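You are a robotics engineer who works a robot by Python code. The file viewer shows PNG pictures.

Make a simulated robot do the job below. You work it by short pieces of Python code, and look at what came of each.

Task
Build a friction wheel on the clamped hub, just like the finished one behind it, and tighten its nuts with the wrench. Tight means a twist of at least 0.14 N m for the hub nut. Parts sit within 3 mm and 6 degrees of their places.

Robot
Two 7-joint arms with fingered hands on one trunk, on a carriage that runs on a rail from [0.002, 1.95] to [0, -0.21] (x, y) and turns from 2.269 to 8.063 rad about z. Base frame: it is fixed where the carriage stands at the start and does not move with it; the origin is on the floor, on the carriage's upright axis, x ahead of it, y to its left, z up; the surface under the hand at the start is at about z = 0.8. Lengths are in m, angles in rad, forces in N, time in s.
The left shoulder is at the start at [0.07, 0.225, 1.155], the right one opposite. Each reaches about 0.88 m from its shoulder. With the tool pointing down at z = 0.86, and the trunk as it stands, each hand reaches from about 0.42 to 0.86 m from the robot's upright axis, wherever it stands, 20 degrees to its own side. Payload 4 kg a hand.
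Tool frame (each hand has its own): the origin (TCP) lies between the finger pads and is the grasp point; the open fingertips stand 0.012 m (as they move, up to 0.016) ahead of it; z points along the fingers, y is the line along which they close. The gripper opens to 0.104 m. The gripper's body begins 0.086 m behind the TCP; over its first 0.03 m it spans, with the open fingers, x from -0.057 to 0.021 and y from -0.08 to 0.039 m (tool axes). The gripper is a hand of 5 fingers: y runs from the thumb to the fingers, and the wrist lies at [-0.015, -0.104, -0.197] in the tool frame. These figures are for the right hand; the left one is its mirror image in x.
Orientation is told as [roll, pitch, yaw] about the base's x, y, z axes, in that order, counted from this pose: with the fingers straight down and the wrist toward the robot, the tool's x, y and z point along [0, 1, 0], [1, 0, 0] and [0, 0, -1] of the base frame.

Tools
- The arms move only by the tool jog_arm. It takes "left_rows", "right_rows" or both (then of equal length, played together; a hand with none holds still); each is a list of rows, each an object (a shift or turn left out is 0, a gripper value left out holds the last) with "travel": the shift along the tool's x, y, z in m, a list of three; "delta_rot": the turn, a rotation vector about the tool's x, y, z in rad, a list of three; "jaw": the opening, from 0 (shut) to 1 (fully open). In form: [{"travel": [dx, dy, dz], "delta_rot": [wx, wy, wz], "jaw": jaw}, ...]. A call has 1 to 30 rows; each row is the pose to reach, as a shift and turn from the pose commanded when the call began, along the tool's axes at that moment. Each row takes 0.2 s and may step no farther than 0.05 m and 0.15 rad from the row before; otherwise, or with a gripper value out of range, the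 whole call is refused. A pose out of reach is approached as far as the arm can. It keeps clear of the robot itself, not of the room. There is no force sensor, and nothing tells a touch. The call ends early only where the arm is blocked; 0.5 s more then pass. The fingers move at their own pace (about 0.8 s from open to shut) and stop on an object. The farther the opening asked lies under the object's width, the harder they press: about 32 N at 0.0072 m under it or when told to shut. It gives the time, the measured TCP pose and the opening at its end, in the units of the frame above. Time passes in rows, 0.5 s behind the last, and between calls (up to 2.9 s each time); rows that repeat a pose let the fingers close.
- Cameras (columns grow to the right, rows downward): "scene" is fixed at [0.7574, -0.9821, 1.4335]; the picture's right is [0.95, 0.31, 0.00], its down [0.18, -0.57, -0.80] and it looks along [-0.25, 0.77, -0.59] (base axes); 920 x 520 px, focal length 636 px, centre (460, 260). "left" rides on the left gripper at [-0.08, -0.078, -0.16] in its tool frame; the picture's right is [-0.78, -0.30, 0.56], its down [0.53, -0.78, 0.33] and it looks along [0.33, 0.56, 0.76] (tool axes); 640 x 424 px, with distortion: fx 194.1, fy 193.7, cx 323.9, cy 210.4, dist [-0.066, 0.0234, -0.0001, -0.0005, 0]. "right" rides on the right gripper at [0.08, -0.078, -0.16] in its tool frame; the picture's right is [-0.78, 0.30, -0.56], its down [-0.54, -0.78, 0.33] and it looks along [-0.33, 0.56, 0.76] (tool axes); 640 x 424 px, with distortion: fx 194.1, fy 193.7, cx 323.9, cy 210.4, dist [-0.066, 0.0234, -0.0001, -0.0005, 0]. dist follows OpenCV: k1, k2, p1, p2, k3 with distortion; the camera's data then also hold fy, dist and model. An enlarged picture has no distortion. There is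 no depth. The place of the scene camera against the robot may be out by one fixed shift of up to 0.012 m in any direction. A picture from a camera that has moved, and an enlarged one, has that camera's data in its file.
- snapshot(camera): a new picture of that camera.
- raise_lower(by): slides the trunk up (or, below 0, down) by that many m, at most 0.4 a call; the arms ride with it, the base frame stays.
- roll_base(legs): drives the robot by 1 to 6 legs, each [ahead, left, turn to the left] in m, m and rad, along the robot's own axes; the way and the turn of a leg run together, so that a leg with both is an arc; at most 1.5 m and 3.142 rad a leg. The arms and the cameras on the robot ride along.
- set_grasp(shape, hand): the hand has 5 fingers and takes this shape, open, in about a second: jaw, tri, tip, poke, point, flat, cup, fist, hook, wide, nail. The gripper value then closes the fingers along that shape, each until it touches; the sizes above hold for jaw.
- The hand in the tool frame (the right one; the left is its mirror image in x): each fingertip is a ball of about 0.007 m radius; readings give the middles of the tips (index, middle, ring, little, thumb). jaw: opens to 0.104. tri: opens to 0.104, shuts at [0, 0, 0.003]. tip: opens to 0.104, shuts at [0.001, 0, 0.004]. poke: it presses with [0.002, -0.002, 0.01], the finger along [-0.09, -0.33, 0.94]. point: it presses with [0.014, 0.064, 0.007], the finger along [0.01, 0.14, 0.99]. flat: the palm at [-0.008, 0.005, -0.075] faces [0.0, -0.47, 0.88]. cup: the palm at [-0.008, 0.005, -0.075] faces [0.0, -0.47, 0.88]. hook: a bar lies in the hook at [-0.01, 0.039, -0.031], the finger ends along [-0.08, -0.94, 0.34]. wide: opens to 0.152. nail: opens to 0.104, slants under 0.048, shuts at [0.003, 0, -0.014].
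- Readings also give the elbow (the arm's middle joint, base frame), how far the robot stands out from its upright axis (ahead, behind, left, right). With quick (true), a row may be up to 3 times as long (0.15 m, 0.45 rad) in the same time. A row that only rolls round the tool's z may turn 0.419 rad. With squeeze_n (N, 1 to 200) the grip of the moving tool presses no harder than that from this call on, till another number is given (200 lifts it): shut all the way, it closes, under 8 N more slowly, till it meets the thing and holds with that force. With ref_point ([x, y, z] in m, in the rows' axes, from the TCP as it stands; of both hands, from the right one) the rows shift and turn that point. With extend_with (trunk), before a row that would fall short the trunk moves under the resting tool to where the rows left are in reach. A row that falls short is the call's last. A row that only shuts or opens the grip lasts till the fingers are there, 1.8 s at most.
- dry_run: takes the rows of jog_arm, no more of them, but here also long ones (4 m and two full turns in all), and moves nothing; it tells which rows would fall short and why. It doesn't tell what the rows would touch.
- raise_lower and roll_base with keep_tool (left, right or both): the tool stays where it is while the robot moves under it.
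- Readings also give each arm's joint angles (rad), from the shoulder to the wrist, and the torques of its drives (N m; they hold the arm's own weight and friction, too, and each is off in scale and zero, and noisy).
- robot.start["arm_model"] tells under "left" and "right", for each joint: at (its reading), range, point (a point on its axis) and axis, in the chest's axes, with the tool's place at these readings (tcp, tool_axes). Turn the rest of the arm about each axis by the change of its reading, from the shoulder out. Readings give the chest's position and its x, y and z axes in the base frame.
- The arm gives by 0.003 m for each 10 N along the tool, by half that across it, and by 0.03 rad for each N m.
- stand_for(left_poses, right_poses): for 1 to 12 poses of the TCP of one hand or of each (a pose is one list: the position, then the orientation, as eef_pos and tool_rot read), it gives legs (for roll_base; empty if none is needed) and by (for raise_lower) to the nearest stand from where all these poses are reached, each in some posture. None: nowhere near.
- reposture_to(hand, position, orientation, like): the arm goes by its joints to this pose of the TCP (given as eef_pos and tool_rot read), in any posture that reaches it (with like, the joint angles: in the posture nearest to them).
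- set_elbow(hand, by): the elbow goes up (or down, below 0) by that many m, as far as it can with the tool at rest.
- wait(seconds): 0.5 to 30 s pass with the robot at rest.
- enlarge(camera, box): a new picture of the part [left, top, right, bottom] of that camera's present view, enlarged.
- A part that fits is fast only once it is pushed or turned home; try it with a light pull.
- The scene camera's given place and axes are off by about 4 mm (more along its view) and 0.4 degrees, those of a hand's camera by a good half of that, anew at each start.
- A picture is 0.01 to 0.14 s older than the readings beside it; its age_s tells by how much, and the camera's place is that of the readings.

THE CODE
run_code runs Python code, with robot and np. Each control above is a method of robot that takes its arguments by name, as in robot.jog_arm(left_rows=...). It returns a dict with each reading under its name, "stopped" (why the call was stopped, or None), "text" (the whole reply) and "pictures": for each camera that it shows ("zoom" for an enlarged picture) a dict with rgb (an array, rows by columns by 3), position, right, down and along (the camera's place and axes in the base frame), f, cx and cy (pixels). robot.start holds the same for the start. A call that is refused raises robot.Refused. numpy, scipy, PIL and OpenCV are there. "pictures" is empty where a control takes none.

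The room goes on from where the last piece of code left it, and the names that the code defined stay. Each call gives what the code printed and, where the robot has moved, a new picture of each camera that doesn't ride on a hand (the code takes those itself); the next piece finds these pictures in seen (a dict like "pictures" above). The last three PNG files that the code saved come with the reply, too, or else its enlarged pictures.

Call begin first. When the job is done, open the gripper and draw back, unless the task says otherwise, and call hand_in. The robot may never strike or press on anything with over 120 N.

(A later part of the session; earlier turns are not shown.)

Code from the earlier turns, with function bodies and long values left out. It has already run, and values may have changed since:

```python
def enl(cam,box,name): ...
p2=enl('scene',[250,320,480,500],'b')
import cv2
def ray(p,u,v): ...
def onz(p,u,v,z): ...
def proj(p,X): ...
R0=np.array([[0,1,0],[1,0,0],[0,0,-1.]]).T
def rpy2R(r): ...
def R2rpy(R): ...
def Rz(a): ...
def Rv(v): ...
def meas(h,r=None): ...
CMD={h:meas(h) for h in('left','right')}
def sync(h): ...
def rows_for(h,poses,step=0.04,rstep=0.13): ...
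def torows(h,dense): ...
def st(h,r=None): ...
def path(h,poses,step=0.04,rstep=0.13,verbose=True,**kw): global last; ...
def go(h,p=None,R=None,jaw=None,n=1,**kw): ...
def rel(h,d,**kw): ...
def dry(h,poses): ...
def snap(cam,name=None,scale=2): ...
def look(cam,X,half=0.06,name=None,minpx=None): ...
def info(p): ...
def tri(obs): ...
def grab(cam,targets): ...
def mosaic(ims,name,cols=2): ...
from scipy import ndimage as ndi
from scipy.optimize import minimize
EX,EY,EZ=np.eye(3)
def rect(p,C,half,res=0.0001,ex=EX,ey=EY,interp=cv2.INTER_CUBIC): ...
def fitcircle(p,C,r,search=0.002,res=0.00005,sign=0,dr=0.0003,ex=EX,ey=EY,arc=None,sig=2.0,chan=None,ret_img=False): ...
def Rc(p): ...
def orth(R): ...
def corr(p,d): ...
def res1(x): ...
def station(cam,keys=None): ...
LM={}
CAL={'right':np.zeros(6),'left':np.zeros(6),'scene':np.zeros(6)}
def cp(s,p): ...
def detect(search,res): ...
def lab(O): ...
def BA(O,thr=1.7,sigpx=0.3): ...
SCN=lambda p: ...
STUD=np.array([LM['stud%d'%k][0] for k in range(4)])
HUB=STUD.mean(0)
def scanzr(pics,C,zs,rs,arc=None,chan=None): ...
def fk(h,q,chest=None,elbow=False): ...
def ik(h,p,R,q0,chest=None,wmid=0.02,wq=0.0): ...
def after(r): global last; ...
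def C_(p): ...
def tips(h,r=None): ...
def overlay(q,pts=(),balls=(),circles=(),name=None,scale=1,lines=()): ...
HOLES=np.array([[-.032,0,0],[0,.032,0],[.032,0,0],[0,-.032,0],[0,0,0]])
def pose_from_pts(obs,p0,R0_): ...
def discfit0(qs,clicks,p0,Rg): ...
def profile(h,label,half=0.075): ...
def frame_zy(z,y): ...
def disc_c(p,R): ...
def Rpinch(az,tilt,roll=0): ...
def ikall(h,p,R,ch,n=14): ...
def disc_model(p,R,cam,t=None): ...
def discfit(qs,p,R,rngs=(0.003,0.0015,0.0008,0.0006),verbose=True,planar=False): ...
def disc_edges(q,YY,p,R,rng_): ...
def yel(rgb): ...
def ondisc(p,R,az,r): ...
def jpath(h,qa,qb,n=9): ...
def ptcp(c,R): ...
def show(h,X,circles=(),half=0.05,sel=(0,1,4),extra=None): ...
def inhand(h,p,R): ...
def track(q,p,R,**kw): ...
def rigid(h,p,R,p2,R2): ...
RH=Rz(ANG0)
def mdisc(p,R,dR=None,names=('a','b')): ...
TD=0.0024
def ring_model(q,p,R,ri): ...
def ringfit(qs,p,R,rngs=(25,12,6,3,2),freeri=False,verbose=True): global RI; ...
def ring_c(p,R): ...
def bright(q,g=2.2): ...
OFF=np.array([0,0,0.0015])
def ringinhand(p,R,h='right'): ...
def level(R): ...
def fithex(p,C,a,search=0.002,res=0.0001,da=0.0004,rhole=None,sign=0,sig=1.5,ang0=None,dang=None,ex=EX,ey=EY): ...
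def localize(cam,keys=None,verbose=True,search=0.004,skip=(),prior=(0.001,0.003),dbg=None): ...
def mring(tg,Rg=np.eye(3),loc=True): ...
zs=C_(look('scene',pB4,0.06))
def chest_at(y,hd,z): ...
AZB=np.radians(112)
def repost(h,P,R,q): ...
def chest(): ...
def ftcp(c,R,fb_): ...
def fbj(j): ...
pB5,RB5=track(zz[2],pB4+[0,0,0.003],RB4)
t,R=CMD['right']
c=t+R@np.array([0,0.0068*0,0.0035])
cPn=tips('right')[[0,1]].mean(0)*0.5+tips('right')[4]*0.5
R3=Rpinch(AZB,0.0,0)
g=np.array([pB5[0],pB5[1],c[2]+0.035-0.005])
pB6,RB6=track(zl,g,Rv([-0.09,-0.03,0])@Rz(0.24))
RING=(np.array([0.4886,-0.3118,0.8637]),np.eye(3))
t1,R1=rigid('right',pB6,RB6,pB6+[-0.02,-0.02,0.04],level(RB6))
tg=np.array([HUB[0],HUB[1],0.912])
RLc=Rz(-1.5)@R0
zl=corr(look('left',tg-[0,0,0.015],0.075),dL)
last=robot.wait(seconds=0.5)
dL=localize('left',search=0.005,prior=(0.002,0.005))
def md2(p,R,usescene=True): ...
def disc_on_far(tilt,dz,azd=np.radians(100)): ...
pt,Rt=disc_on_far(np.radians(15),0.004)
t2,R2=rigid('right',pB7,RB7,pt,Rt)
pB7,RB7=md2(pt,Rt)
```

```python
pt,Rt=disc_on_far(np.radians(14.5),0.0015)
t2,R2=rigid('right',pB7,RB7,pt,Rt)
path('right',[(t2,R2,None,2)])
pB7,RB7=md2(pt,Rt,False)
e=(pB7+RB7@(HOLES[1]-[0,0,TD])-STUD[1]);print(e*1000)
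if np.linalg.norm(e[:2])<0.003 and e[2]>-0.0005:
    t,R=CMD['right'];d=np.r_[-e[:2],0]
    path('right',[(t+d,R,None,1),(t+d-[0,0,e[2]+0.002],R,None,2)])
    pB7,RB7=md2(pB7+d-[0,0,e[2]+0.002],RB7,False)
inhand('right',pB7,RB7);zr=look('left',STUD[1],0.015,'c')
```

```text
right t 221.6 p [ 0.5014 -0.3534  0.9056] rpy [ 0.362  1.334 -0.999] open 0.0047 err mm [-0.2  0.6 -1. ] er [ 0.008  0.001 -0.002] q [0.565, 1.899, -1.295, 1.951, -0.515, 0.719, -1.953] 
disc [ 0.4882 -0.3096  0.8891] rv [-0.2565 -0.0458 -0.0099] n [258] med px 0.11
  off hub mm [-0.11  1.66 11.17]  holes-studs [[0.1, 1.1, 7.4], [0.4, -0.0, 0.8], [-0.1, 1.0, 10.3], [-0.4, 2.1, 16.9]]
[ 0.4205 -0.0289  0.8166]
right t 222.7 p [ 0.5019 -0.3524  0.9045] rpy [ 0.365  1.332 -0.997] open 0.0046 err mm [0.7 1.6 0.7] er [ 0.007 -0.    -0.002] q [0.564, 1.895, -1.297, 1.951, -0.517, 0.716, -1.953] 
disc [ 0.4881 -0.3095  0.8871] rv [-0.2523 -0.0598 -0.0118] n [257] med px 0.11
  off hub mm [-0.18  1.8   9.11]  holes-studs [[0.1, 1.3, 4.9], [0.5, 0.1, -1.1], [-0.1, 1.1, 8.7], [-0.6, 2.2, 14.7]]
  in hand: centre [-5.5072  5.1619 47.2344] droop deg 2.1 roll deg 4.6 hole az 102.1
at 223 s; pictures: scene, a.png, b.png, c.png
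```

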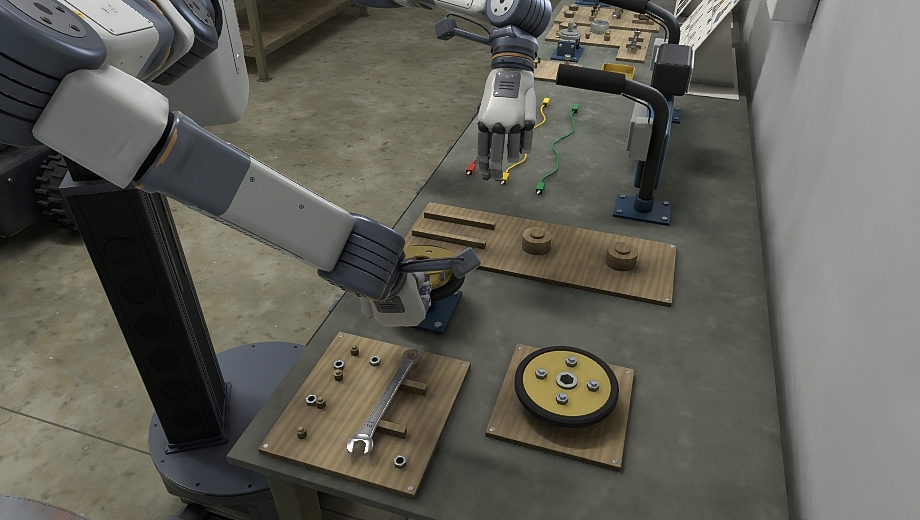

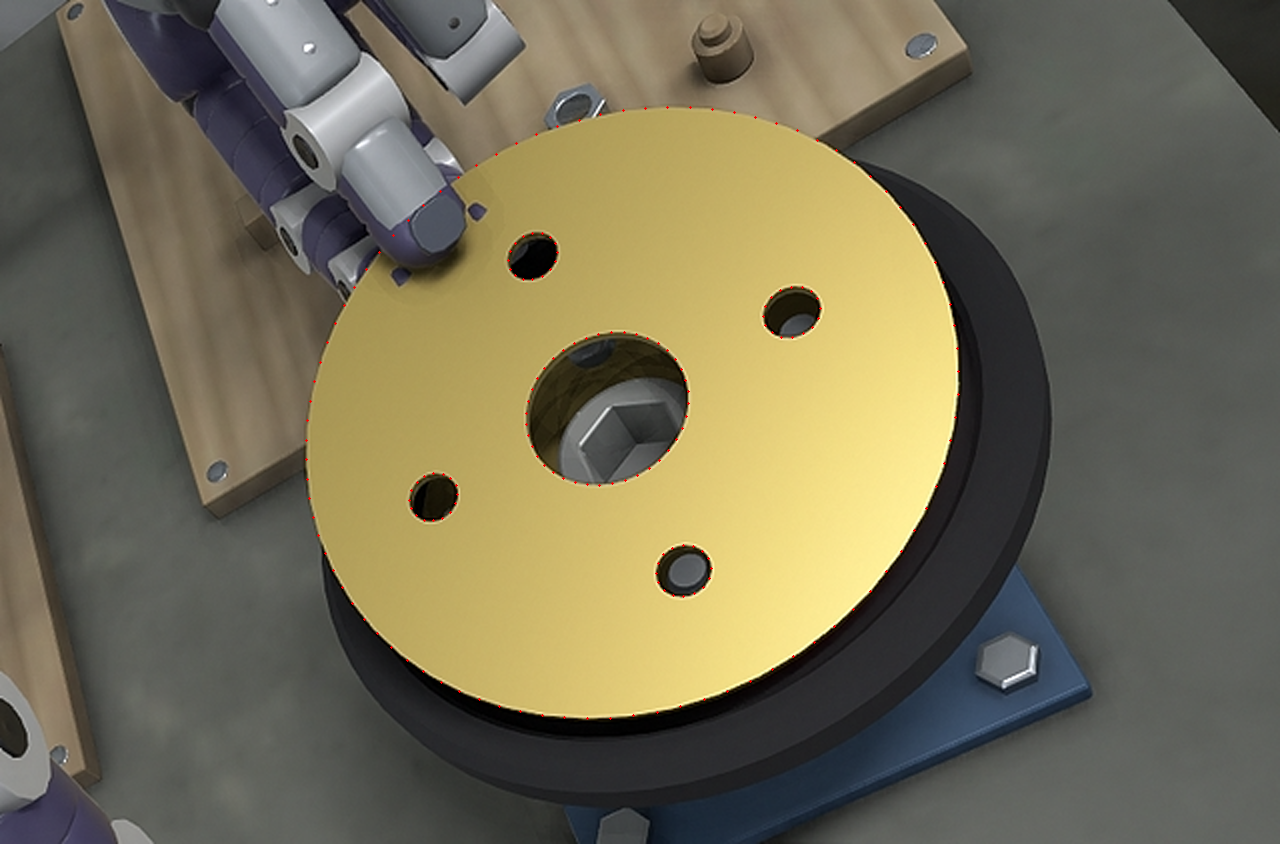

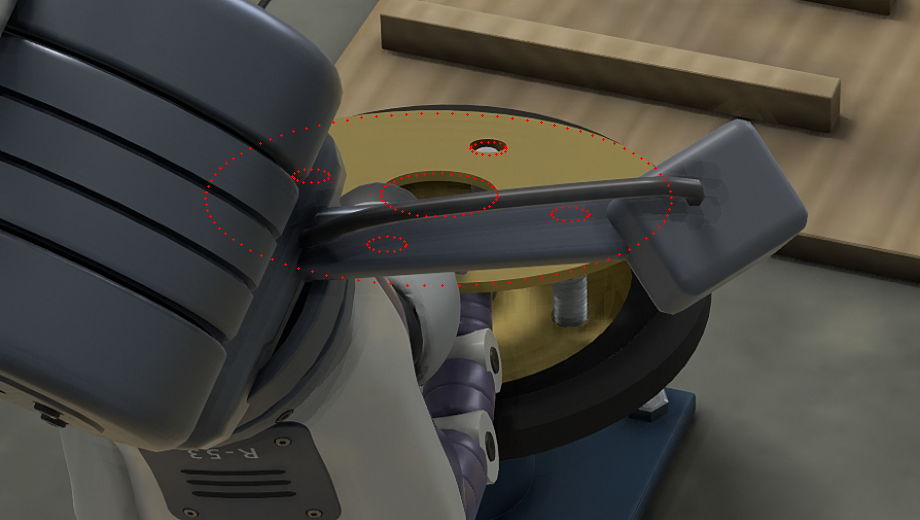

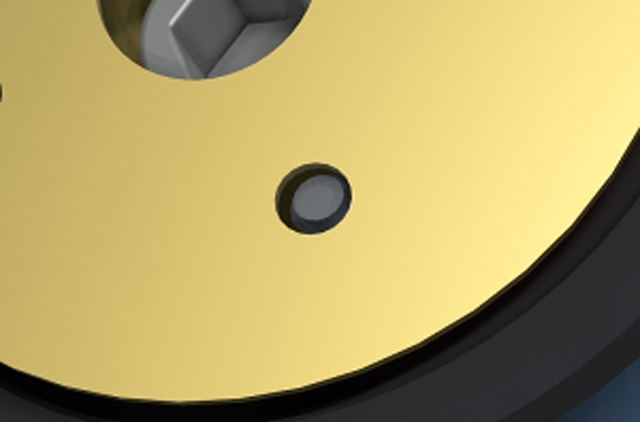

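```python
t,R=CMD['right'];pp=np.array([0,0.003,0.002]);c=t+R@pp
hz=np.r_[R[:2,2],0];hz/=np.linalg.norm(hz);axx=np.cross(EZ,hz)
print('tau',np.degrees(np.arcsin(-R[2,2])),c)
P=[]
for s in np.linspace(0,1,6)[1:]:
    Rn=Rv(axx*0.42*s)@Rv(hz*0.03*s)@R
    cn=c+np.array([0.0004,0,0])*s-hz*0.0014*s-EZ*0.0075*s
    P.append((cn-Rn@pp,Rn,None))
print(dry('right',P[-1:]))
path('right',P,squeeze_n=8)
pt,Rt=disc_on_far(np.radians(11),-0.003)
pB7,RB7=md2(pt,Rt,False);inhand('right',pB7,RB7);print(last['right_fingertips'],(tips('right')-OFF-pB7)@RB7);zr=look('right',HUB,0.06,'c')
```

```text
tau 13.129073176140864 [ 0.5012 -0.3527  0.9004]
every row is in reach
right fingertips at the last pose, as now bent (base frame): [[0.512, -0.355, 0.887], [0.494, -0.359, 0.887], [0.488, -0.409, 0.938], [0.477, -0.415, 0.942], [0.502, -0.352, 0.898]]
right t 224.2 p [ 0.5026 -0.3531  0.896 ] rpy [ 0.067  0.923 -1.275] open 0.0067 err mm [ 0.9  0.8 -0.5] er [0.003 0.001 0.001] q [0.188, 1.986, -0.838, 2.138, -1.185, 0.663, -1.183] 
disc [ 0.4885 -0.3109  0.8797] rv [-0.2176 -0.0746  0.005 ] n [256] med px 0.11
  off hub mm [0.23 0.38 1.76]  holes-studs [[0.5, -0.6, -2.9], [0.4, -0.9, -7.4], [0.3, 0.3, 1.7], [0.4, 0.6, 6.3]]
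  in hand: centre [ -4.1436 -15.0751  44.223 ] droop deg -23.9 roll deg 1.2 hole az 101.7
[[0.0079, 0.011, 0.0038], [-0.0088, 0.0108, 0.0045], [-0.0259, -0.0037, -0.0652], [-0.0368, -0.0056, -0.0718], [-0.0001, -0.0014, 0.0001]] [[ 0.0227 -0.0435 -0.0072]
 [ 0.0063 -0.0466 -0.0076]
 [ 0.0021 -0.107   0.0336]
 [-0.0074 -0.1146  0.0378]
 [ 0.0143 -0.0438  0.0055]]
at 224 s; pictures: scene, a.png, b.png, c.png
```

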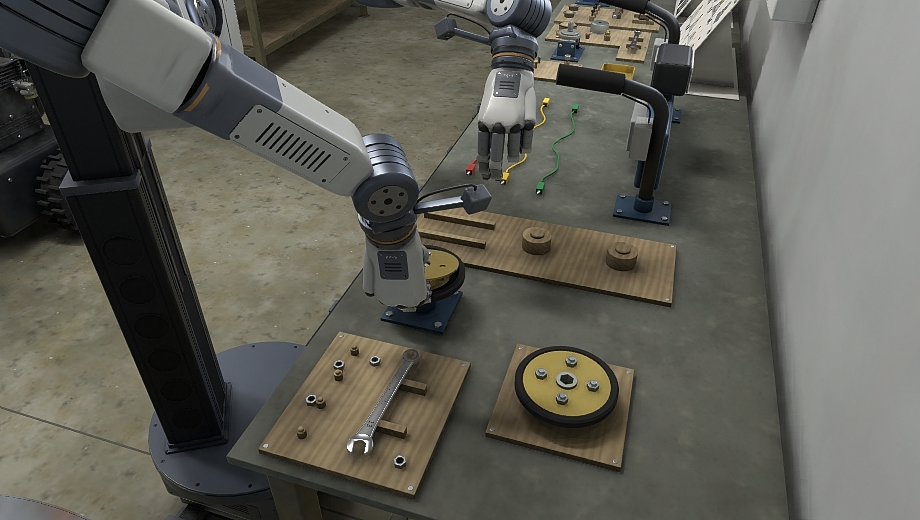

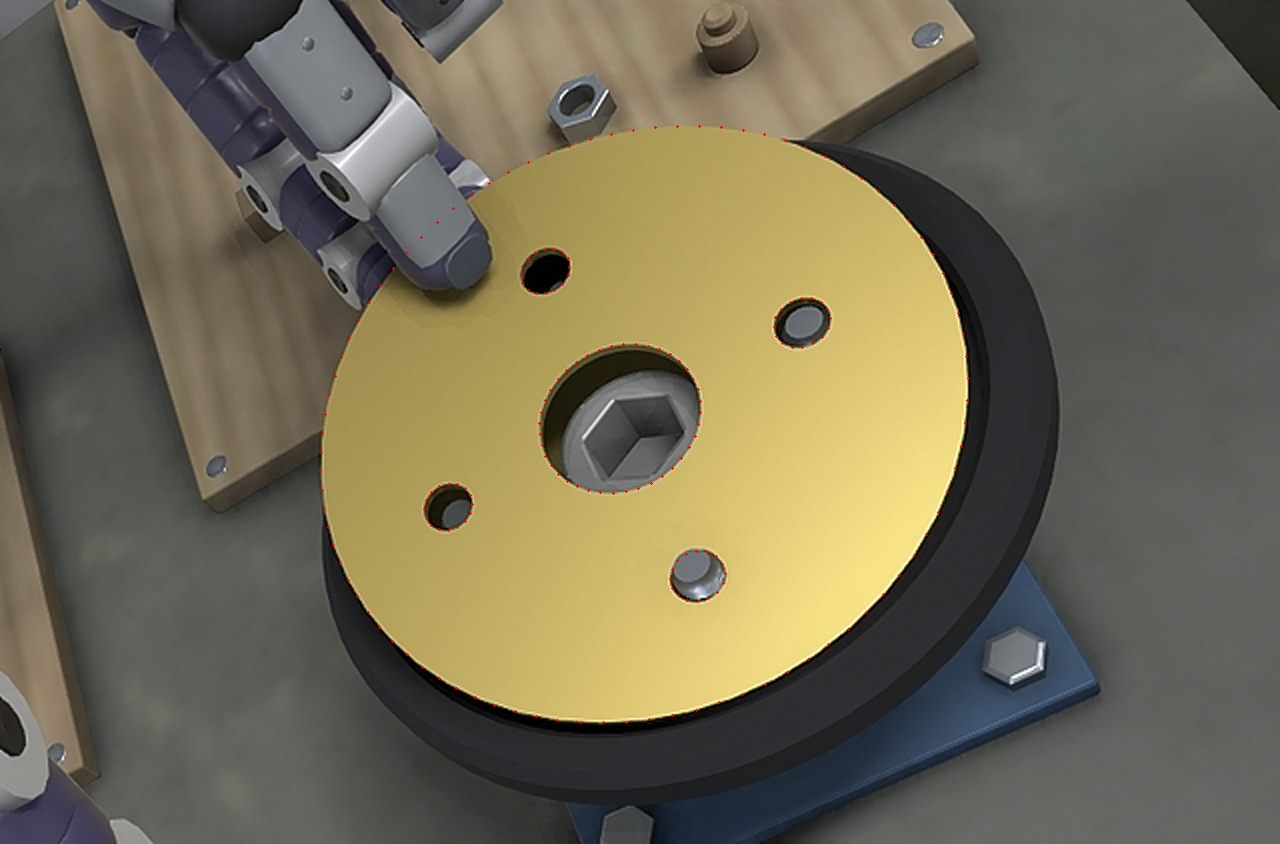

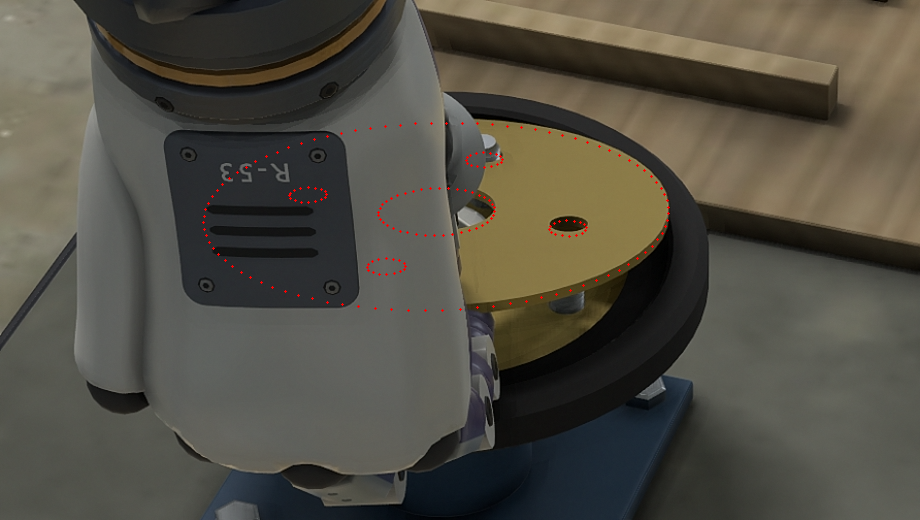

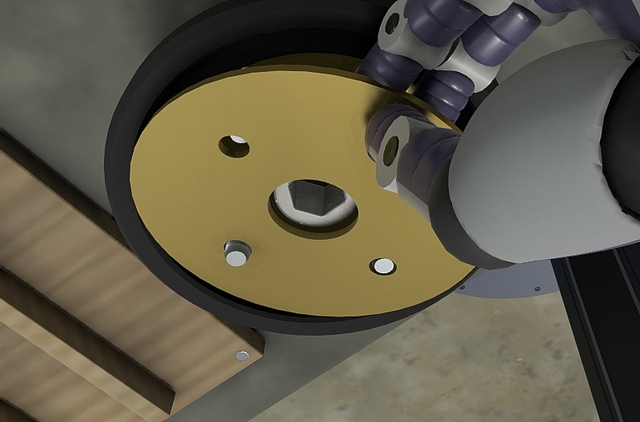

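```python
t,R=CMD['right'];f0=np.array([0,0.011,0.004]);c=t+R@f0;f1=np.array([0,0.0131,0.004])
Rn=Rv(axx*0.2)@R
P=[(c-R@f1,R,0.12,1),(c-Rn@f1-EZ*0.0005,Rn,None,3),(c-Rn@f1-hz*0.012,Rn,None,6),(c-Rn@f1-hz*0.03+EZ*0.004,Rn,None,3)]
print(dry('right',P))
path('right',P)
path('right',[(CMD['right'][0]-hz*0.05+EZ*0.04,Rn,None,3)])
dL=localize('left',search=0.005,prior=(0.002,0.005))
pB7,RB7=md2(np.array([HUB[0],HUB[1],0.870]),RH,False);zr=look('right',HUB,0.06,'c')
```

```text
every row is in reach
right fingertips at the last pose, as now bent (base frame): [[0.516, -0.383, 0.89], [0.5, -0.387, 0.89], [0.491, -0.426, 0.952], [0.48, -0.43, 0.956], [0.507, -0.378, 0.902]]
right t 227.3 p [ 0.5065 -0.3794  0.8998] rpy [ 0.044  0.725 -1.289] open 0.0114 err mm [-0.3  0.2 -1.2] er [ 0.004 -0.     0.005] q [0.091, 2.063, -0.728, 2.18, -1.379, 0.731, -0.972] 
right t 228.4 p [ 0.5171 -0.4289  0.941 ] rpy [ 0.043  0.726 -1.289] open 0.0114 err mm [ 0.2 -0.3  0. ] er [0.005 0.001 0.005] q [0.271, 2.171, -0.881, 2.108, -1.155, 0.794, -1.271] 
left loc stud0:0.9 stud1:0.1 ns0:0.3 ns1:0.8 ds0:0.1 hb1:2.3 hb2:2.3 d [ 3.1  2.9  1.4  7.6 -1.4 -3.8]
disc [ 0.4882 -0.312   0.868 ] rv [-0.0009 -0.0021 -0.0085] n [197] med px 0.11
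  off hub mm [-0.08 -0.74 -9.99]  holes-studs [[-0.0, -0.5, -12.4], [0.1, -0.8, -12.3], [-0.1, -0.9, -12.3], [-0.3, -0.7, -12.4]]
at 228 s; pictures: scene, a.png, b.png, c.png
```

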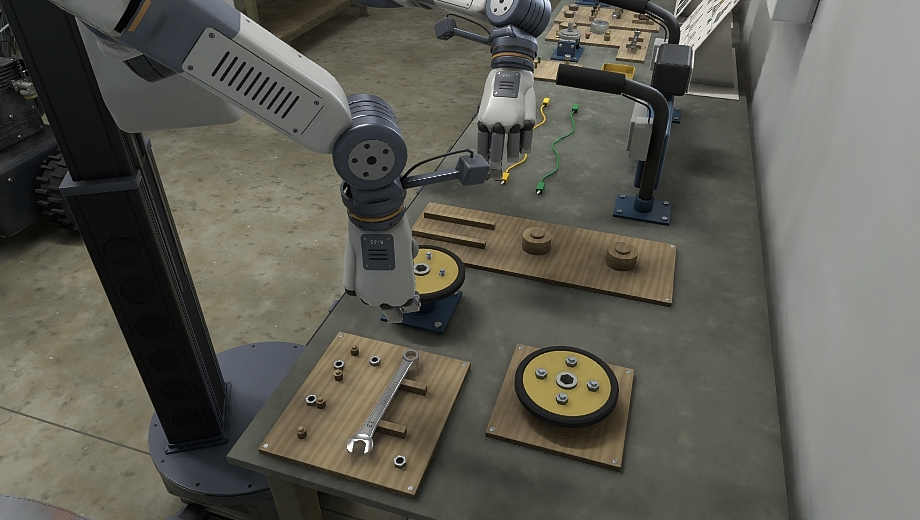

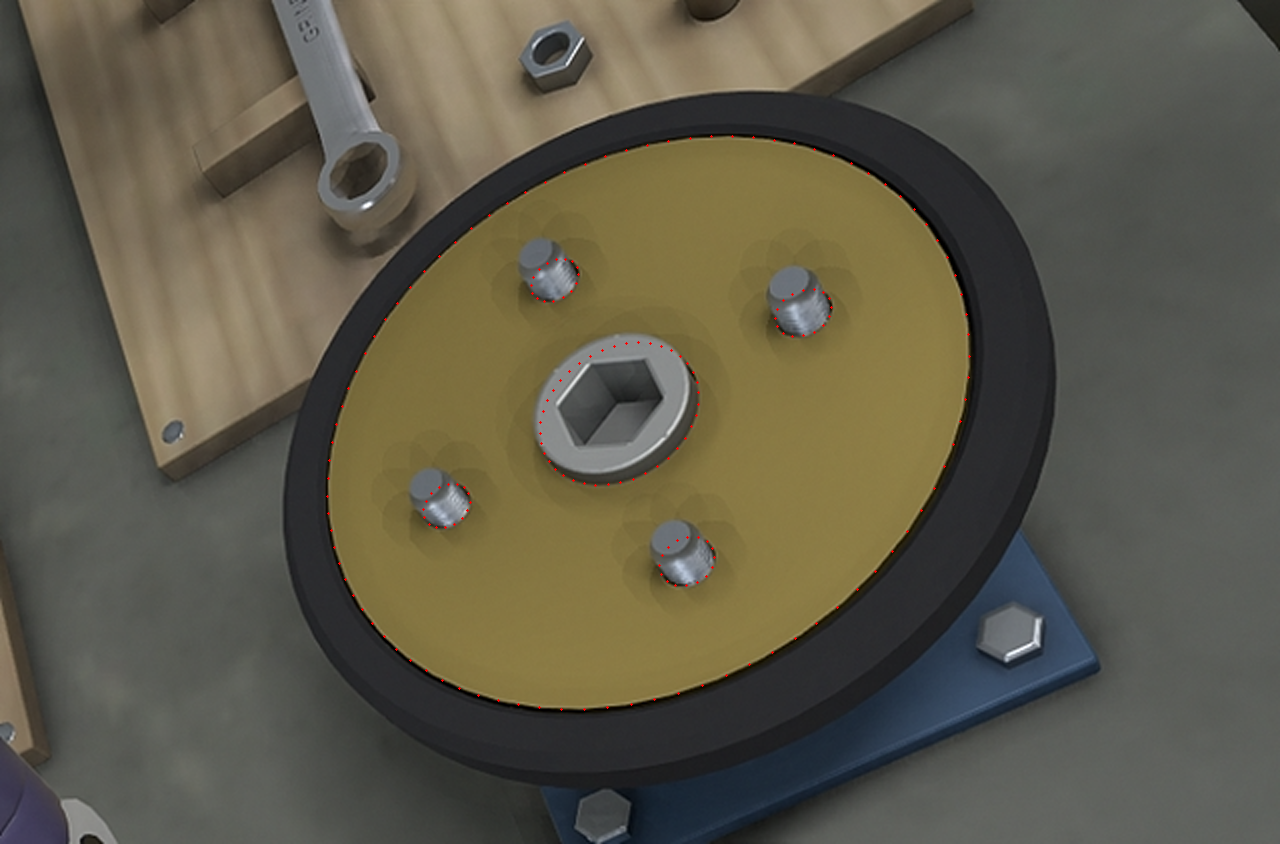

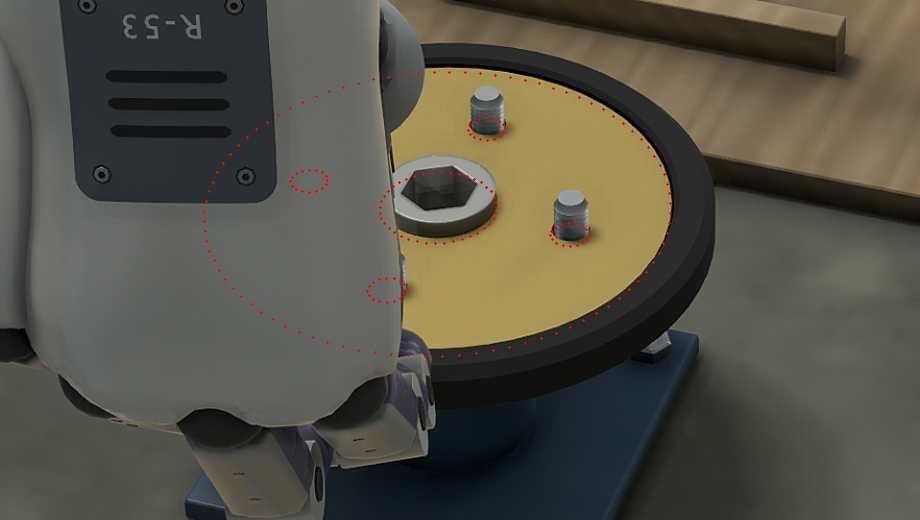

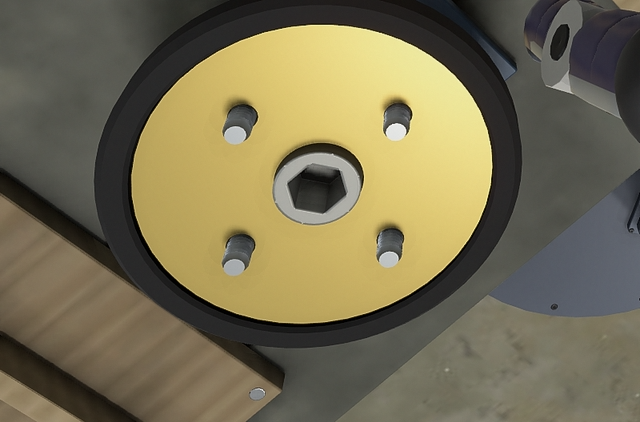

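```python
path('left',[([0.50,-0.08,1.12],Rz(-0.8)@R0,None),([0.38,0.10,1.18],Rz(-0.3)@R0,None)])
path('right',[([0.62,-0.33,1.05],Rpinch(np.radians(105),0.95),None)])
P2=np.array([0.58,-0.33,1.05])
q2,e,m=ik('right',P2,Rz(1.1)@R0,np.array([0.913,1.5,-0.813,2.039,1.8,-1.04,-0.3]),chest());print(q2,e,m)
jpath('right',last['right_joint angles'],q2)
```

```text
left t 231.3 p [0.3809 0.0983 1.1798] rpy [-0.003  0.    -0.303] open 0.0076 err mm [ 0.9 -1.7 -0.2] er [-0.003  0.001 -0.003] q [2.058, 0.714, -1.56, 1.943, 1.77, -1.147, 0.454] 
right t 232.9 p [ 0.6215 -0.3303  1.0495] rpy [-0.003  0.628 -1.309] open 0.0114 err mm [ 1.5 -0.3 -0.5] er [0.006 0.004 0.002] q [-0.222, 2.192, -0.035, 1.784, -1.018, 1.21, -1.115] 
[ 1.2055  1.7576 -1.0646  2.0272  1.8722 -1.0501 -0.2952] 3.835876888913447e-05 0.48607848460966174
0.0 tcp [ 0.62  -0.33   1.048] cam [ 0.706 -0.339  1.223] el [ 0.38 -0.55  1.37]
0.12 tcp [ 0.637 -0.268  1.099] cam [ 0.701 -0.384  1.243] el [ 0.35 -0.58  1.37]
0.25 tcp [ 0.675 -0.249  1.173] cam [ 0.688 -0.432  1.241] el [ 0.33 -0.6   1.35]
0.38 tcp [ 0.72  -0.28   1.233] cam [ 0.665 -0.466  1.218] el [ 0.32 -0.62  1.33]
0.5 tcp [ 0.756 -0.339  1.248] cam [ 0.631 -0.475  1.185] el [ 0.31 -0.64  1.3 ]
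0.62 tcp [ 0.766 -0.39   1.21 ] cam [ 0.591 -0.458  1.158] el [ 0.3  -0.65  1.28]
0.75 tcp [ 0.741 -0.403  1.141] cam [ 0.547 -0.424  1.153] el [ 0.3  -0.66  1.25]
0.88 tcp [ 0.677 -0.376  1.077] cam [ 0.506 -0.388  1.172] el [ 0.31 -0.66  1.23]
1.0 tcp [ 0.58 -0.33  1.05] cam [ 0.473 -0.363  1.21 ] el [ 0.32 -0.65  1.21]
at 233 s; pictures: scene
```

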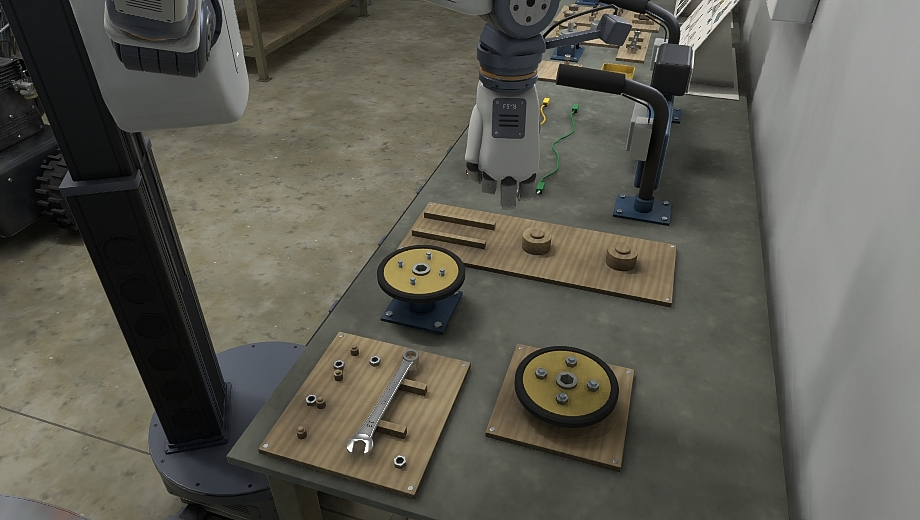

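```python
repost('right',P2,Rz(1.1)@R0,q2)
after(robot.roll_base(legs=[[0,0,-0.548]]));print(last['robot x, y, heading'])
after(robot.raise_lower(by=0.11));print(last['chest position']);st('left');st('right')
path('right',[([0.43,-0.50,0.98],Rz(0.6)@R0,None)])
dR=localize('right')
zs=C_(look('scene',HUB-[0,0,0.008],0.06));zr=corr(look('right',HUB-[0,0,0.008],0.07),dR)
pD2,RD2=discfit([zs,zr],np.array([HUB[0],HUB[1],0.869]),RH);ringfit([zs,zr],*RING)
NB=[np.array(x) for x in ([0.4735,-0.452,0.8145],[0.430,-0.473,0.8145],[0.424,-0.537,0.8145],[0.564,-0.588,0.8145])]
NB=[onz(SCN(p2),*q,0.8145) for q in [(488,114),(385,127),(305,227),(561,405)]];print(NB)
zq=[corr(look('right',n,0.03),dR) for n in NB];zq2=[C_(look('scene',n,0.02)) for n in NB]
mosaic(zq,'a');mosaic([cv2.resize(z['rgb'],(690,390),interpolation=cv2.INTER_AREA) for z in zq2],'b')
```

```text
right t 237.0 p [ 0.5801 -0.3301  1.0511] rpy [0.    0.004 1.103] open 0.0114 err mm [0. 0. 0.] er [0. 0. 0.] q [1.138, 1.765, -1.009, 2.026, 1.885, -1.037, -0.304] 
[0.0032, -0.1927, 0.005]
[-0.0002, -0.1906, 1.296]
left t 241.0 p [ 0.4761 -0.1393  1.2892] rpy [-0.002  0.002 -0.848] open 0.0076 err mm [0. 0. 0.] er [0. 0. 0.] q [2.063, 0.71, -1.56, 1.936, 1.777, -1.148, 0.45] 
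right t 241.0 p [ 0.4255 -0.6115  1.1594] rpy [0.001 0.004 0.557] open 0.0114 err mm [0. 0. 0.] er [0. 0. 0.] q [1.122, 1.765, -0.995, 2.026, 1.887, -1.037, -0.305] 
right t 242.7 p [ 0.4293 -0.4993  0.9799] rpy [0.    0.004 0.598] open 0.0114 err mm [-0.7  0.7 -0.1] er [-0.002  0.003 -0.002] q [0.838, 1.51, -1.23, 2.182, 1.192, -0.641, 0.178] 
Traceback (most recent call last):
  File "code80", line 6, in <module>
    dR=localize('right')
  File "code64", line 16, in localize
    Cn,_,_,sc_,im=fithex(q2,X,0.005,search=search,res=0.00012,da=0,sign=-1,ang0=0.523,dang=0)
                  ~~~~~~^^^^^^^^^^^^^^^^^^^^^^^^^^^^^^^^^^^^^^^^^^^^^^^^^^^^^^^^^^^^^^^^^^^^^
  File "code63", line 31, in fithex
    for u,v in zip(n+(x+X)/res,n-(y+Y)/res): im[int(round(v)),int(round(u))]=(255,0,0)
                                             ~~^^^^^^^^^^^^^^^^^^^^^^^^^^^^^
IndexError: index 187 is out of bounds for axis 0 with size 185
at 243 s; pictures: scene, 924_zoom.png, 926_zoom.png, 928_zoom.png
```

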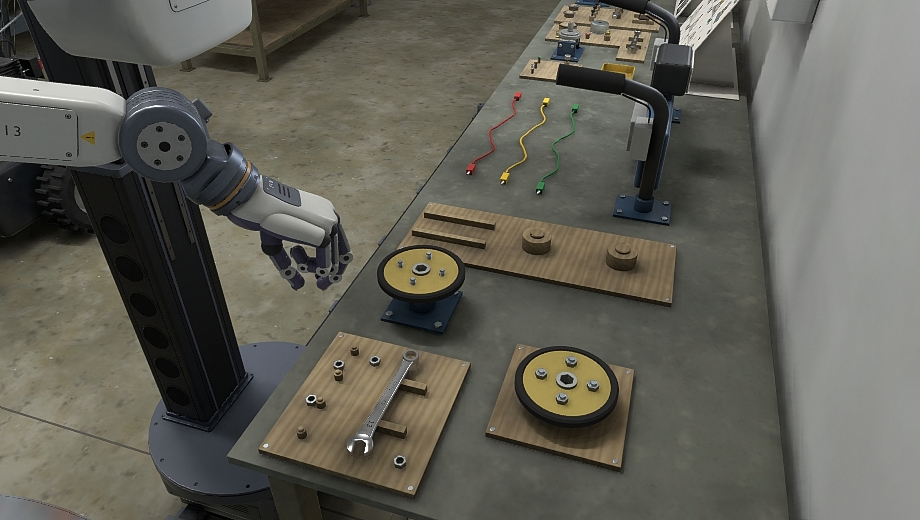

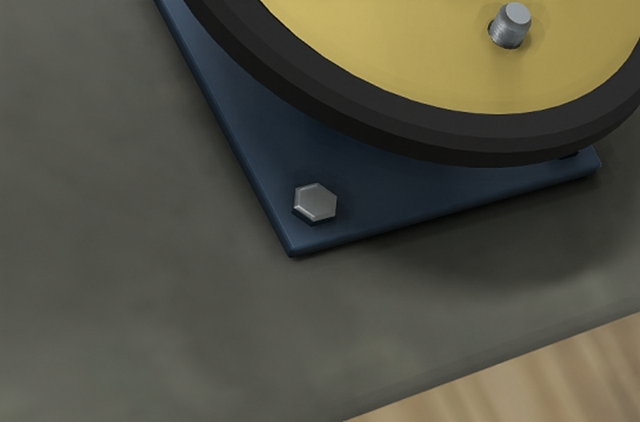

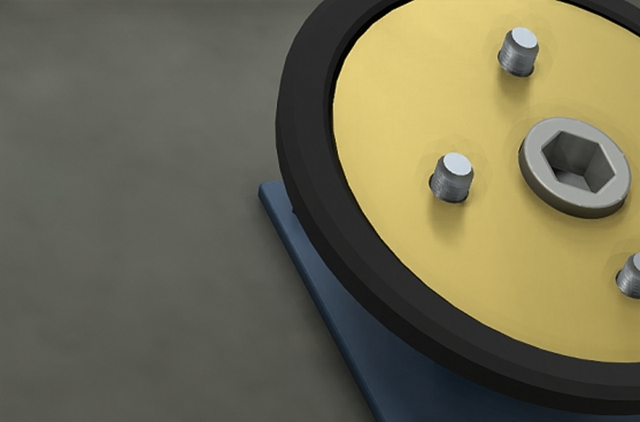

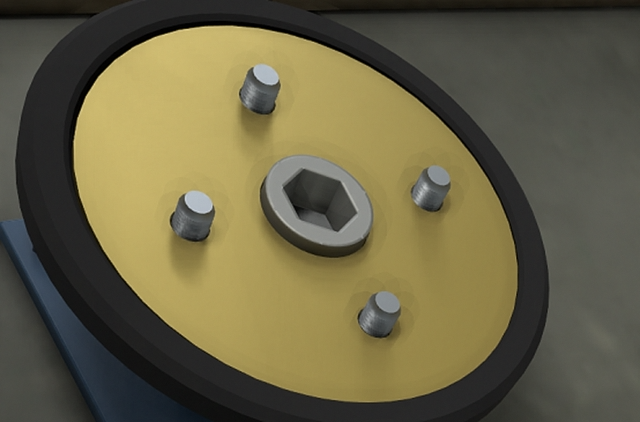

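```python
for k in range(4): LM.pop('hb%d'%k,None)
def fithex(p,C,a,search=0.002,res=0.0001,da=0.0004,rhole=None,sign=0,sig=1.5,ang0=None,dang=None,ex=EX,ey=EY):
    im,n=rect(p,C,a*1.2+search+da+0.001,res,ex,ey)
    g=im.astype(float).mean(2)
    gx=ndi.gaussian_filter(g,sig,order=(0,1)); gy=-ndi.gaussian_filter(g,sig,order=(1,0))
    s=np.linspace(-0.45,0.45,9)
    def pts(ang,aa):
        k=ang+np.repeat(np.arange(6),len(s))*np.pi/3;c,sn=np.cos(k),np.sin(k);t=np.tile(s,6)*aa
        X,Y=aa*c-t*sn,aa*sn+t*c
        if rhole:
            th=np.linspace(0,2*np.pi,30,endpoint=False)
            X=np.r_[X,rhole*np.cos(th)];Y=np.r_[Y,rhole*np.sin(th)];c=np.r_[c,-np.cos(th)];sn=np.r_[sn,-np.sin(th)]
        return X,Y,c,sn
    def score(x,y,ang,aa):
        X,Y,c,sn=pts(ang,aa);x=np.atleast_1d(x)[:,None];y=np.atleast_1d(y)[:,None]
        u=n+(x+X)/res;v=n-(y+Y)/res
        A=ndi.map_coordinates(gx,[v,u],order=1);B=ndi.map_coordinates(gy,[v,u],order=1)
        rad=A*c+B*sn;tan=np.abs(-A*sn+B*c);rad=np.abs(rad) if sign==0 else rad*sign
        return np.sqrt(np.maximum(rad-tan,0)+1e-3).mean(1)
    stp=max(res*2,search/12);k=np.arange(-search,search+1e-9,stp);XX,YY=[q.ravel() for q in np.meshgrid(k,k)];best=None
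    angs=np.arange(0,np.pi/3,0.07) if ang0 is None else ang0+np.arange(-dang,dang+1e-9,0.05)
    for ang in angs:
        for aa in (np.linspace(a-da,a+da,3) if da else [a]):
            sc=score(XX,YY,ang,aa);i=sc.argmax()
            if best is None or sc[i]>best[0]: best=(sc[i],XX[i]*1e3,YY[i]*1e3,ang*5,aa*1e3)
    x0=np.array(best[1:]) if da else np.array(best[1:4])
    f=lambda q:-score(q[0]*1e-3,q[1]*1e-3,q[2]/5,q[3]*1e-3 if da else a)[0]
    o=minimize(f,x0,method='Nelder-Mead',options=dict(xatol=.004,initial_simplex=x0+np.vstack([np.zeros(len(x0)),np.eye(len(x0))*0.12])))
    x,y,ang=o.x[0]*1e-3,o.x[1]*1e-3,o.x[2]/5;aa=o.x[3]*1e-3 if da else a
    im=im.copy();X,Y,_,_=pts(ang,aa)
    for u,v in zip(n+(x+X)/res,n-(y+Y)/res): im[int(np.clip(round(v),0,2*n)),int(np.clip(round(u),0,2*n))]=(255,0,0)
    return np.array(C)+x*ex+y*ey,ang,aa,-o.fun,im
dR=localize('right')
zs=C_(look('scene',HUB-[0,0,0.008],0.06));zr=corr(look('right',HUB-[0,0,0.008],0.07),dR)
pD2,RD2=discfit([zs,zr],np.array([HUB[0],HUB[1],0.869]),RH);ringfit([zs,zr],*RING)
NB=[onz(SCN(p2),*q,0.8145) for q in [(488,114),(385,127),(305,227),(561,405)]];print(NB)
zq=[corr(look('right',n,0.03),dR) for n in NB];zq2=[C_(look('scene',n,0.02)) for n in NB]
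mosaic(zq,'a');mosaic([cv2.resize(z['rgb'],(690,390),interpolation=cv2.INTER_AREA) for z in zq2],'b')
ims=[]
for n,a_,b_ in zip(NB,zq,zq2):
    for z in (a_,b_):
        Cn,ang,aa,sc_,im=fithex(z,n,0.0061,search=0.002,da=0.0003,res=0.00008,rhole=0.0045);ims.append(im);print(Cn,np.degrees(ang),aa,sc_)
mosaic(ims,'c',4)
```

```text
right loc stud0:0.1 stud1:0.3 stud2:0.1 stud3:0.2 ns0:1.0 ns1:0.2 ns3:0.3 fs0:0.5 d [ 0.7  1.5 -1.8  0.7 -1.1  0.8]
disc [ 0.4882 -0.3113  0.869 ] rv [-0.0032 -0.0014 -0.0083] n [206, 212] med px 0.18
ring [ 0.4882 -0.3107  0.8617] n [ 0.0251 -0.0432  0.9988] RI 0.0450 [60, 43] med 0.68
[array([ 0.4712, -0.4473,  0.8145]), array([ 0.4298, -0.4694,  0.8145]), array([ 0.4236, -0.5338,  0.8145]), array([ 0.5626, -0.584 ,  0.8145])]
[ 0.4713 -0.4475  0.8145] 8.076345326503754 0.006433861984314516 2.8489485813148283
[ 0.4715 -0.4476  0.8145] 8.260849343208093 0.00619777600985186 3.4200918615965925
[ 0.4291 -0.4691  0.8145] 14.634630158482699 0.006412807916155078 3.086550679551359
[ 0.4294 -0.4692  0.8145] 14.485673577238979 0.006209650850785869 3.415251812407639
[ 0.4235 -0.5339  0.8145] 42.15215905742743 0.006477187022666593 3.282715486895476
[ 0.4235 -0.5341  0.8145] 42.021016649458446 0.006105734833391696 3.9226626856496964
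[ 0.5625 -0.5847  0.8145] 16.13246327973528 0.006064619889255963 0.23580393124415566
[ 0.5626 -0.5844  0.8145] 30.674793335627164 0.0060582258033791015 3.344265357989425
at 243 s; pictures: a.png, b.png, c.png
```

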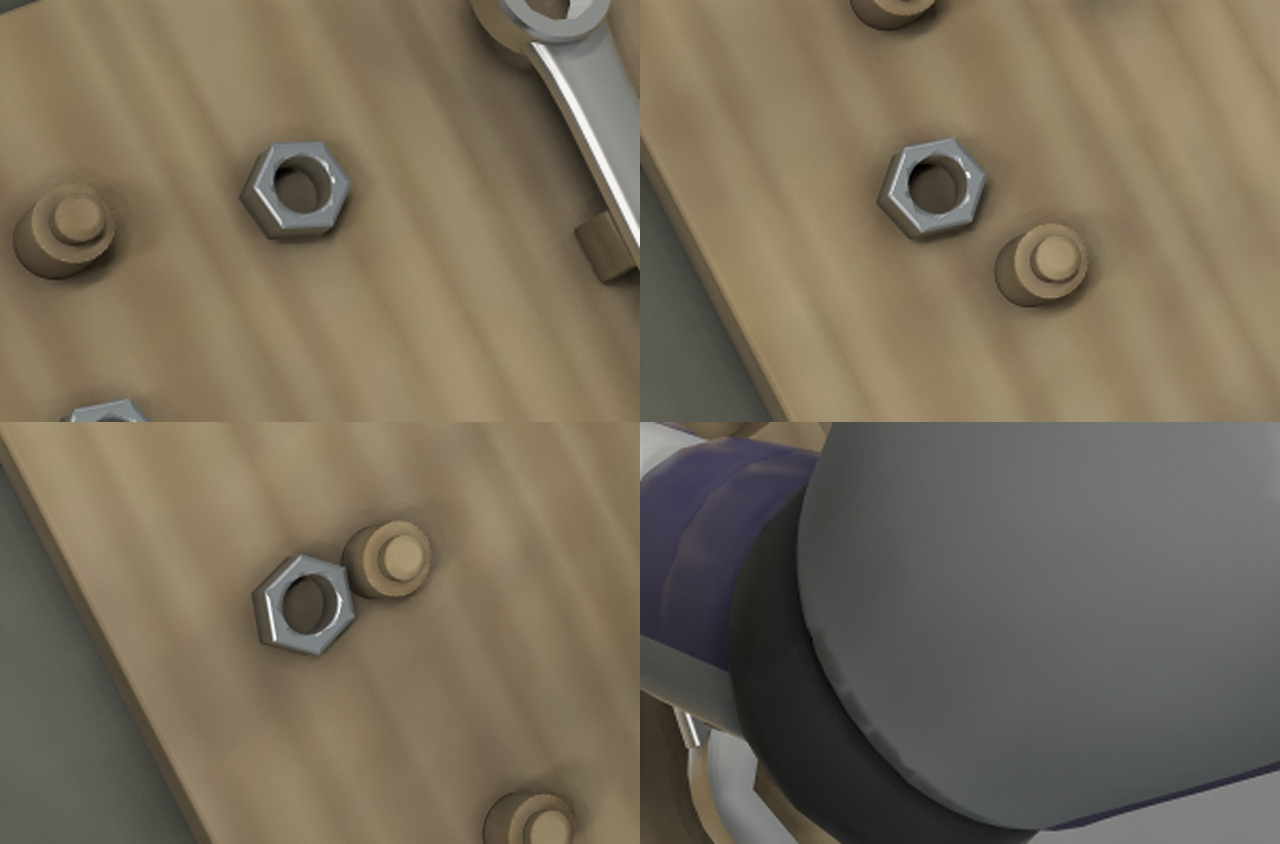

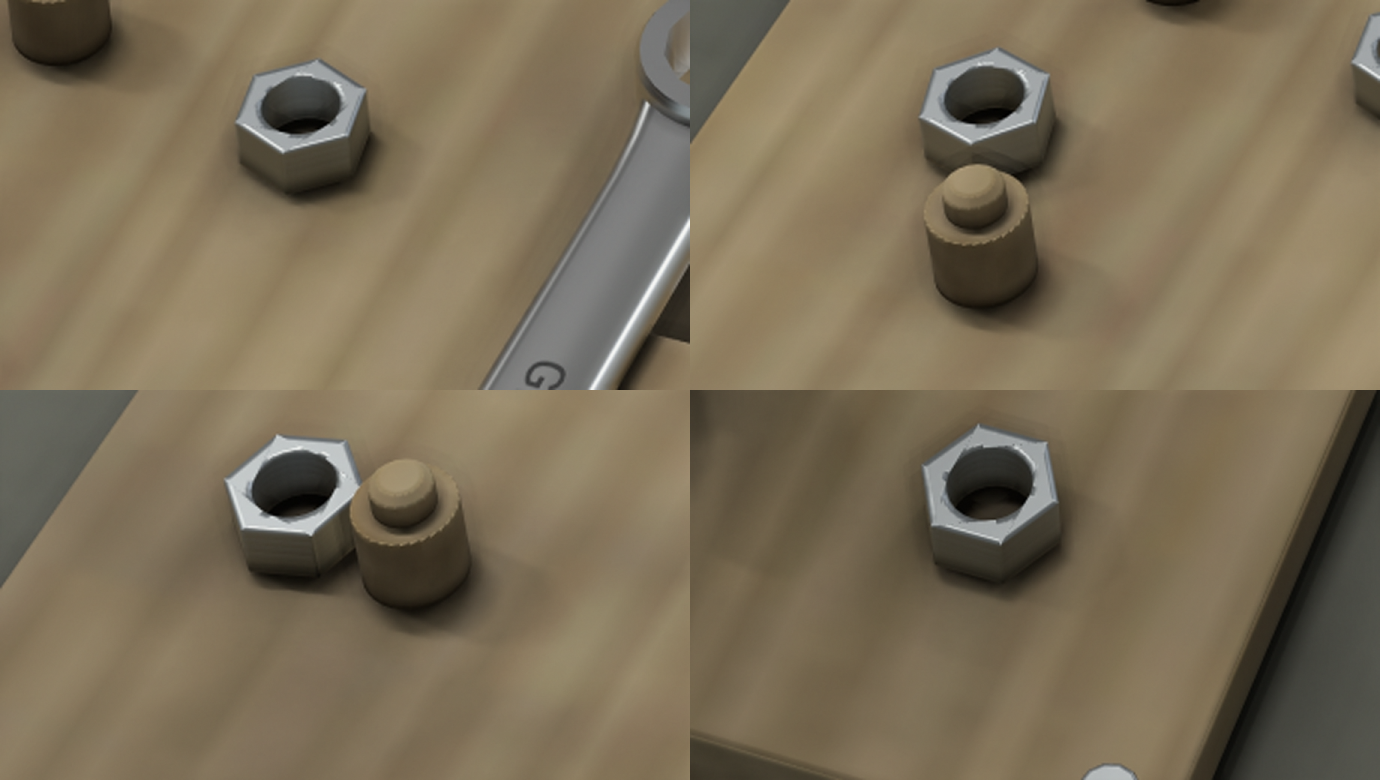

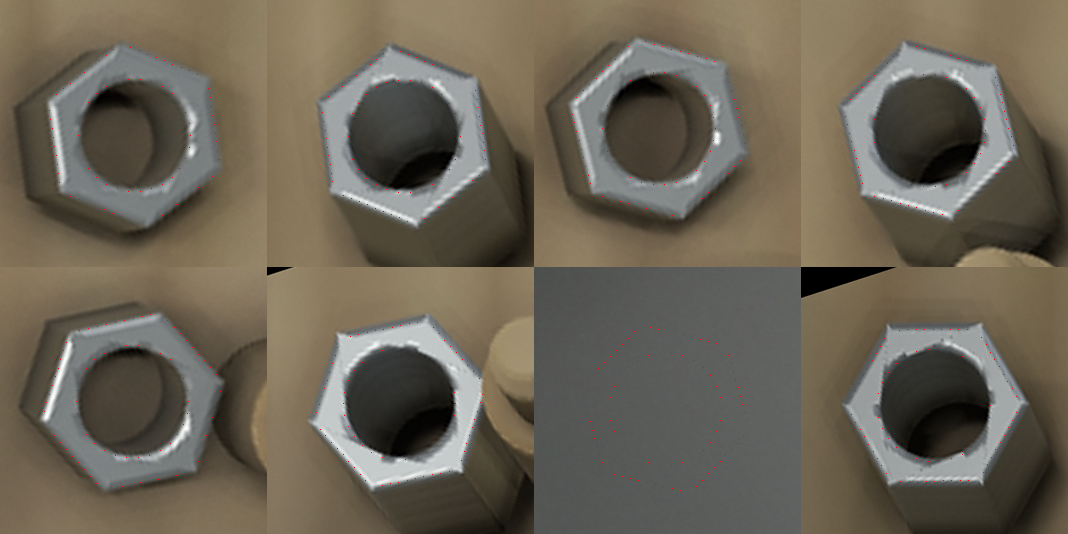

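```python
NUT=[(np.array([0.4714,-0.4475,0.8145]),np.radians(8.2)),(np.array([0.4293,-0.4691,0.8145]),np.radians(14.5)),(np.array([0.4235,-0.534,0.8145]),np.radians(42)),(np.array([0.5626,-0.5844,0.8145]),np.radians(30.7))]
after(robot.set_grasp(shape='nail',hand='right'))
for j in (0.13,0.22):
    go('right',jaw=j,n=3,verbose=False);print(j,last['right_opening'],last['right_fingertips'])
YN=NUT[0][1]+np.pi/3;RN=Rz(YN)@R0
mid=np.array([0.002,0,-0.014])
def ntcp(c,R,m=None): return np.array(c)+OFF-R@(mid if m is None else m)
c=np.r_[NUT[0][0][:2],0.808+0.024]
path('right',[(ntcp(c+[0,0,0.05],RN),RN,None),(ntcp(c,RN),RN,None,4),(ntcp(c,RN),RN,None,1)])
def hex_l(c,ang,a=0.0065,R=np.eye(3)):
    k=ang+np.pi/6+np.arange(7)*np.pi/3;return np.array(c)+(a/np.cos(np.pi/6)*np.stack([np.cos(k),np.sin(k),0*k],1))@R.T
def shown(X,lines=(),half=0.03,dR=None,sel=(0,4),h='right',circles=()):
    T=tips(h)-OFF
    zr=corr(look(h,X,half),CAL[h] if dR is None else dR);zs=C_(look('scene',X,half))
    b=[(T[i],0.008 if i==4 else 0.007) for i in sel]
    overlay(zr,balls=b,lines=lines,circles=circles,name='a',scale=2);overlay(zs,balls=b,lines=lines,circles=circles,name='b');return zr,zs
zz=shown(NUT[0][0]+[0,0,0.008],[hex_l(*NUT[0])]);print(tips('right')[[0,4]]-OFF)
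```

```text
0.13 0.0133 [[0.0032, 0.0139, -0.0126], [-0.0086, -0.0043, -0.0467], [-0.0254, -0.0073, -0.0551], [-0.0358, -0.0085, -0.0618], [0.0015, -0.0151, -0.0147]]
0.22 0.022 [[0.0024, 0.0195, -0.013], [-0.0086, -0.0043, -0.0467], [-0.0254, -0.0073, -0.0551], [-0.0358, -0.0085, -0.0618], [0.002, -0.0193, -0.0144]]
right t 249.3 p [ 0.4755 -0.4481  0.8215] rpy [-0.003 -0.002  1.196] open 0.022 err mm [2.2 0.1 2. ] er [ 0.001 -0.004  0.006] q [0.764, 1.044, -1.333, 1.597, 1.726, -0.644, -0.976] 
[[ 0.4804 -0.4291  0.833 ]
 [ 0.4665 -0.4653  0.8344]]
at 249 s; pictures: scene, a.png, b.png
```

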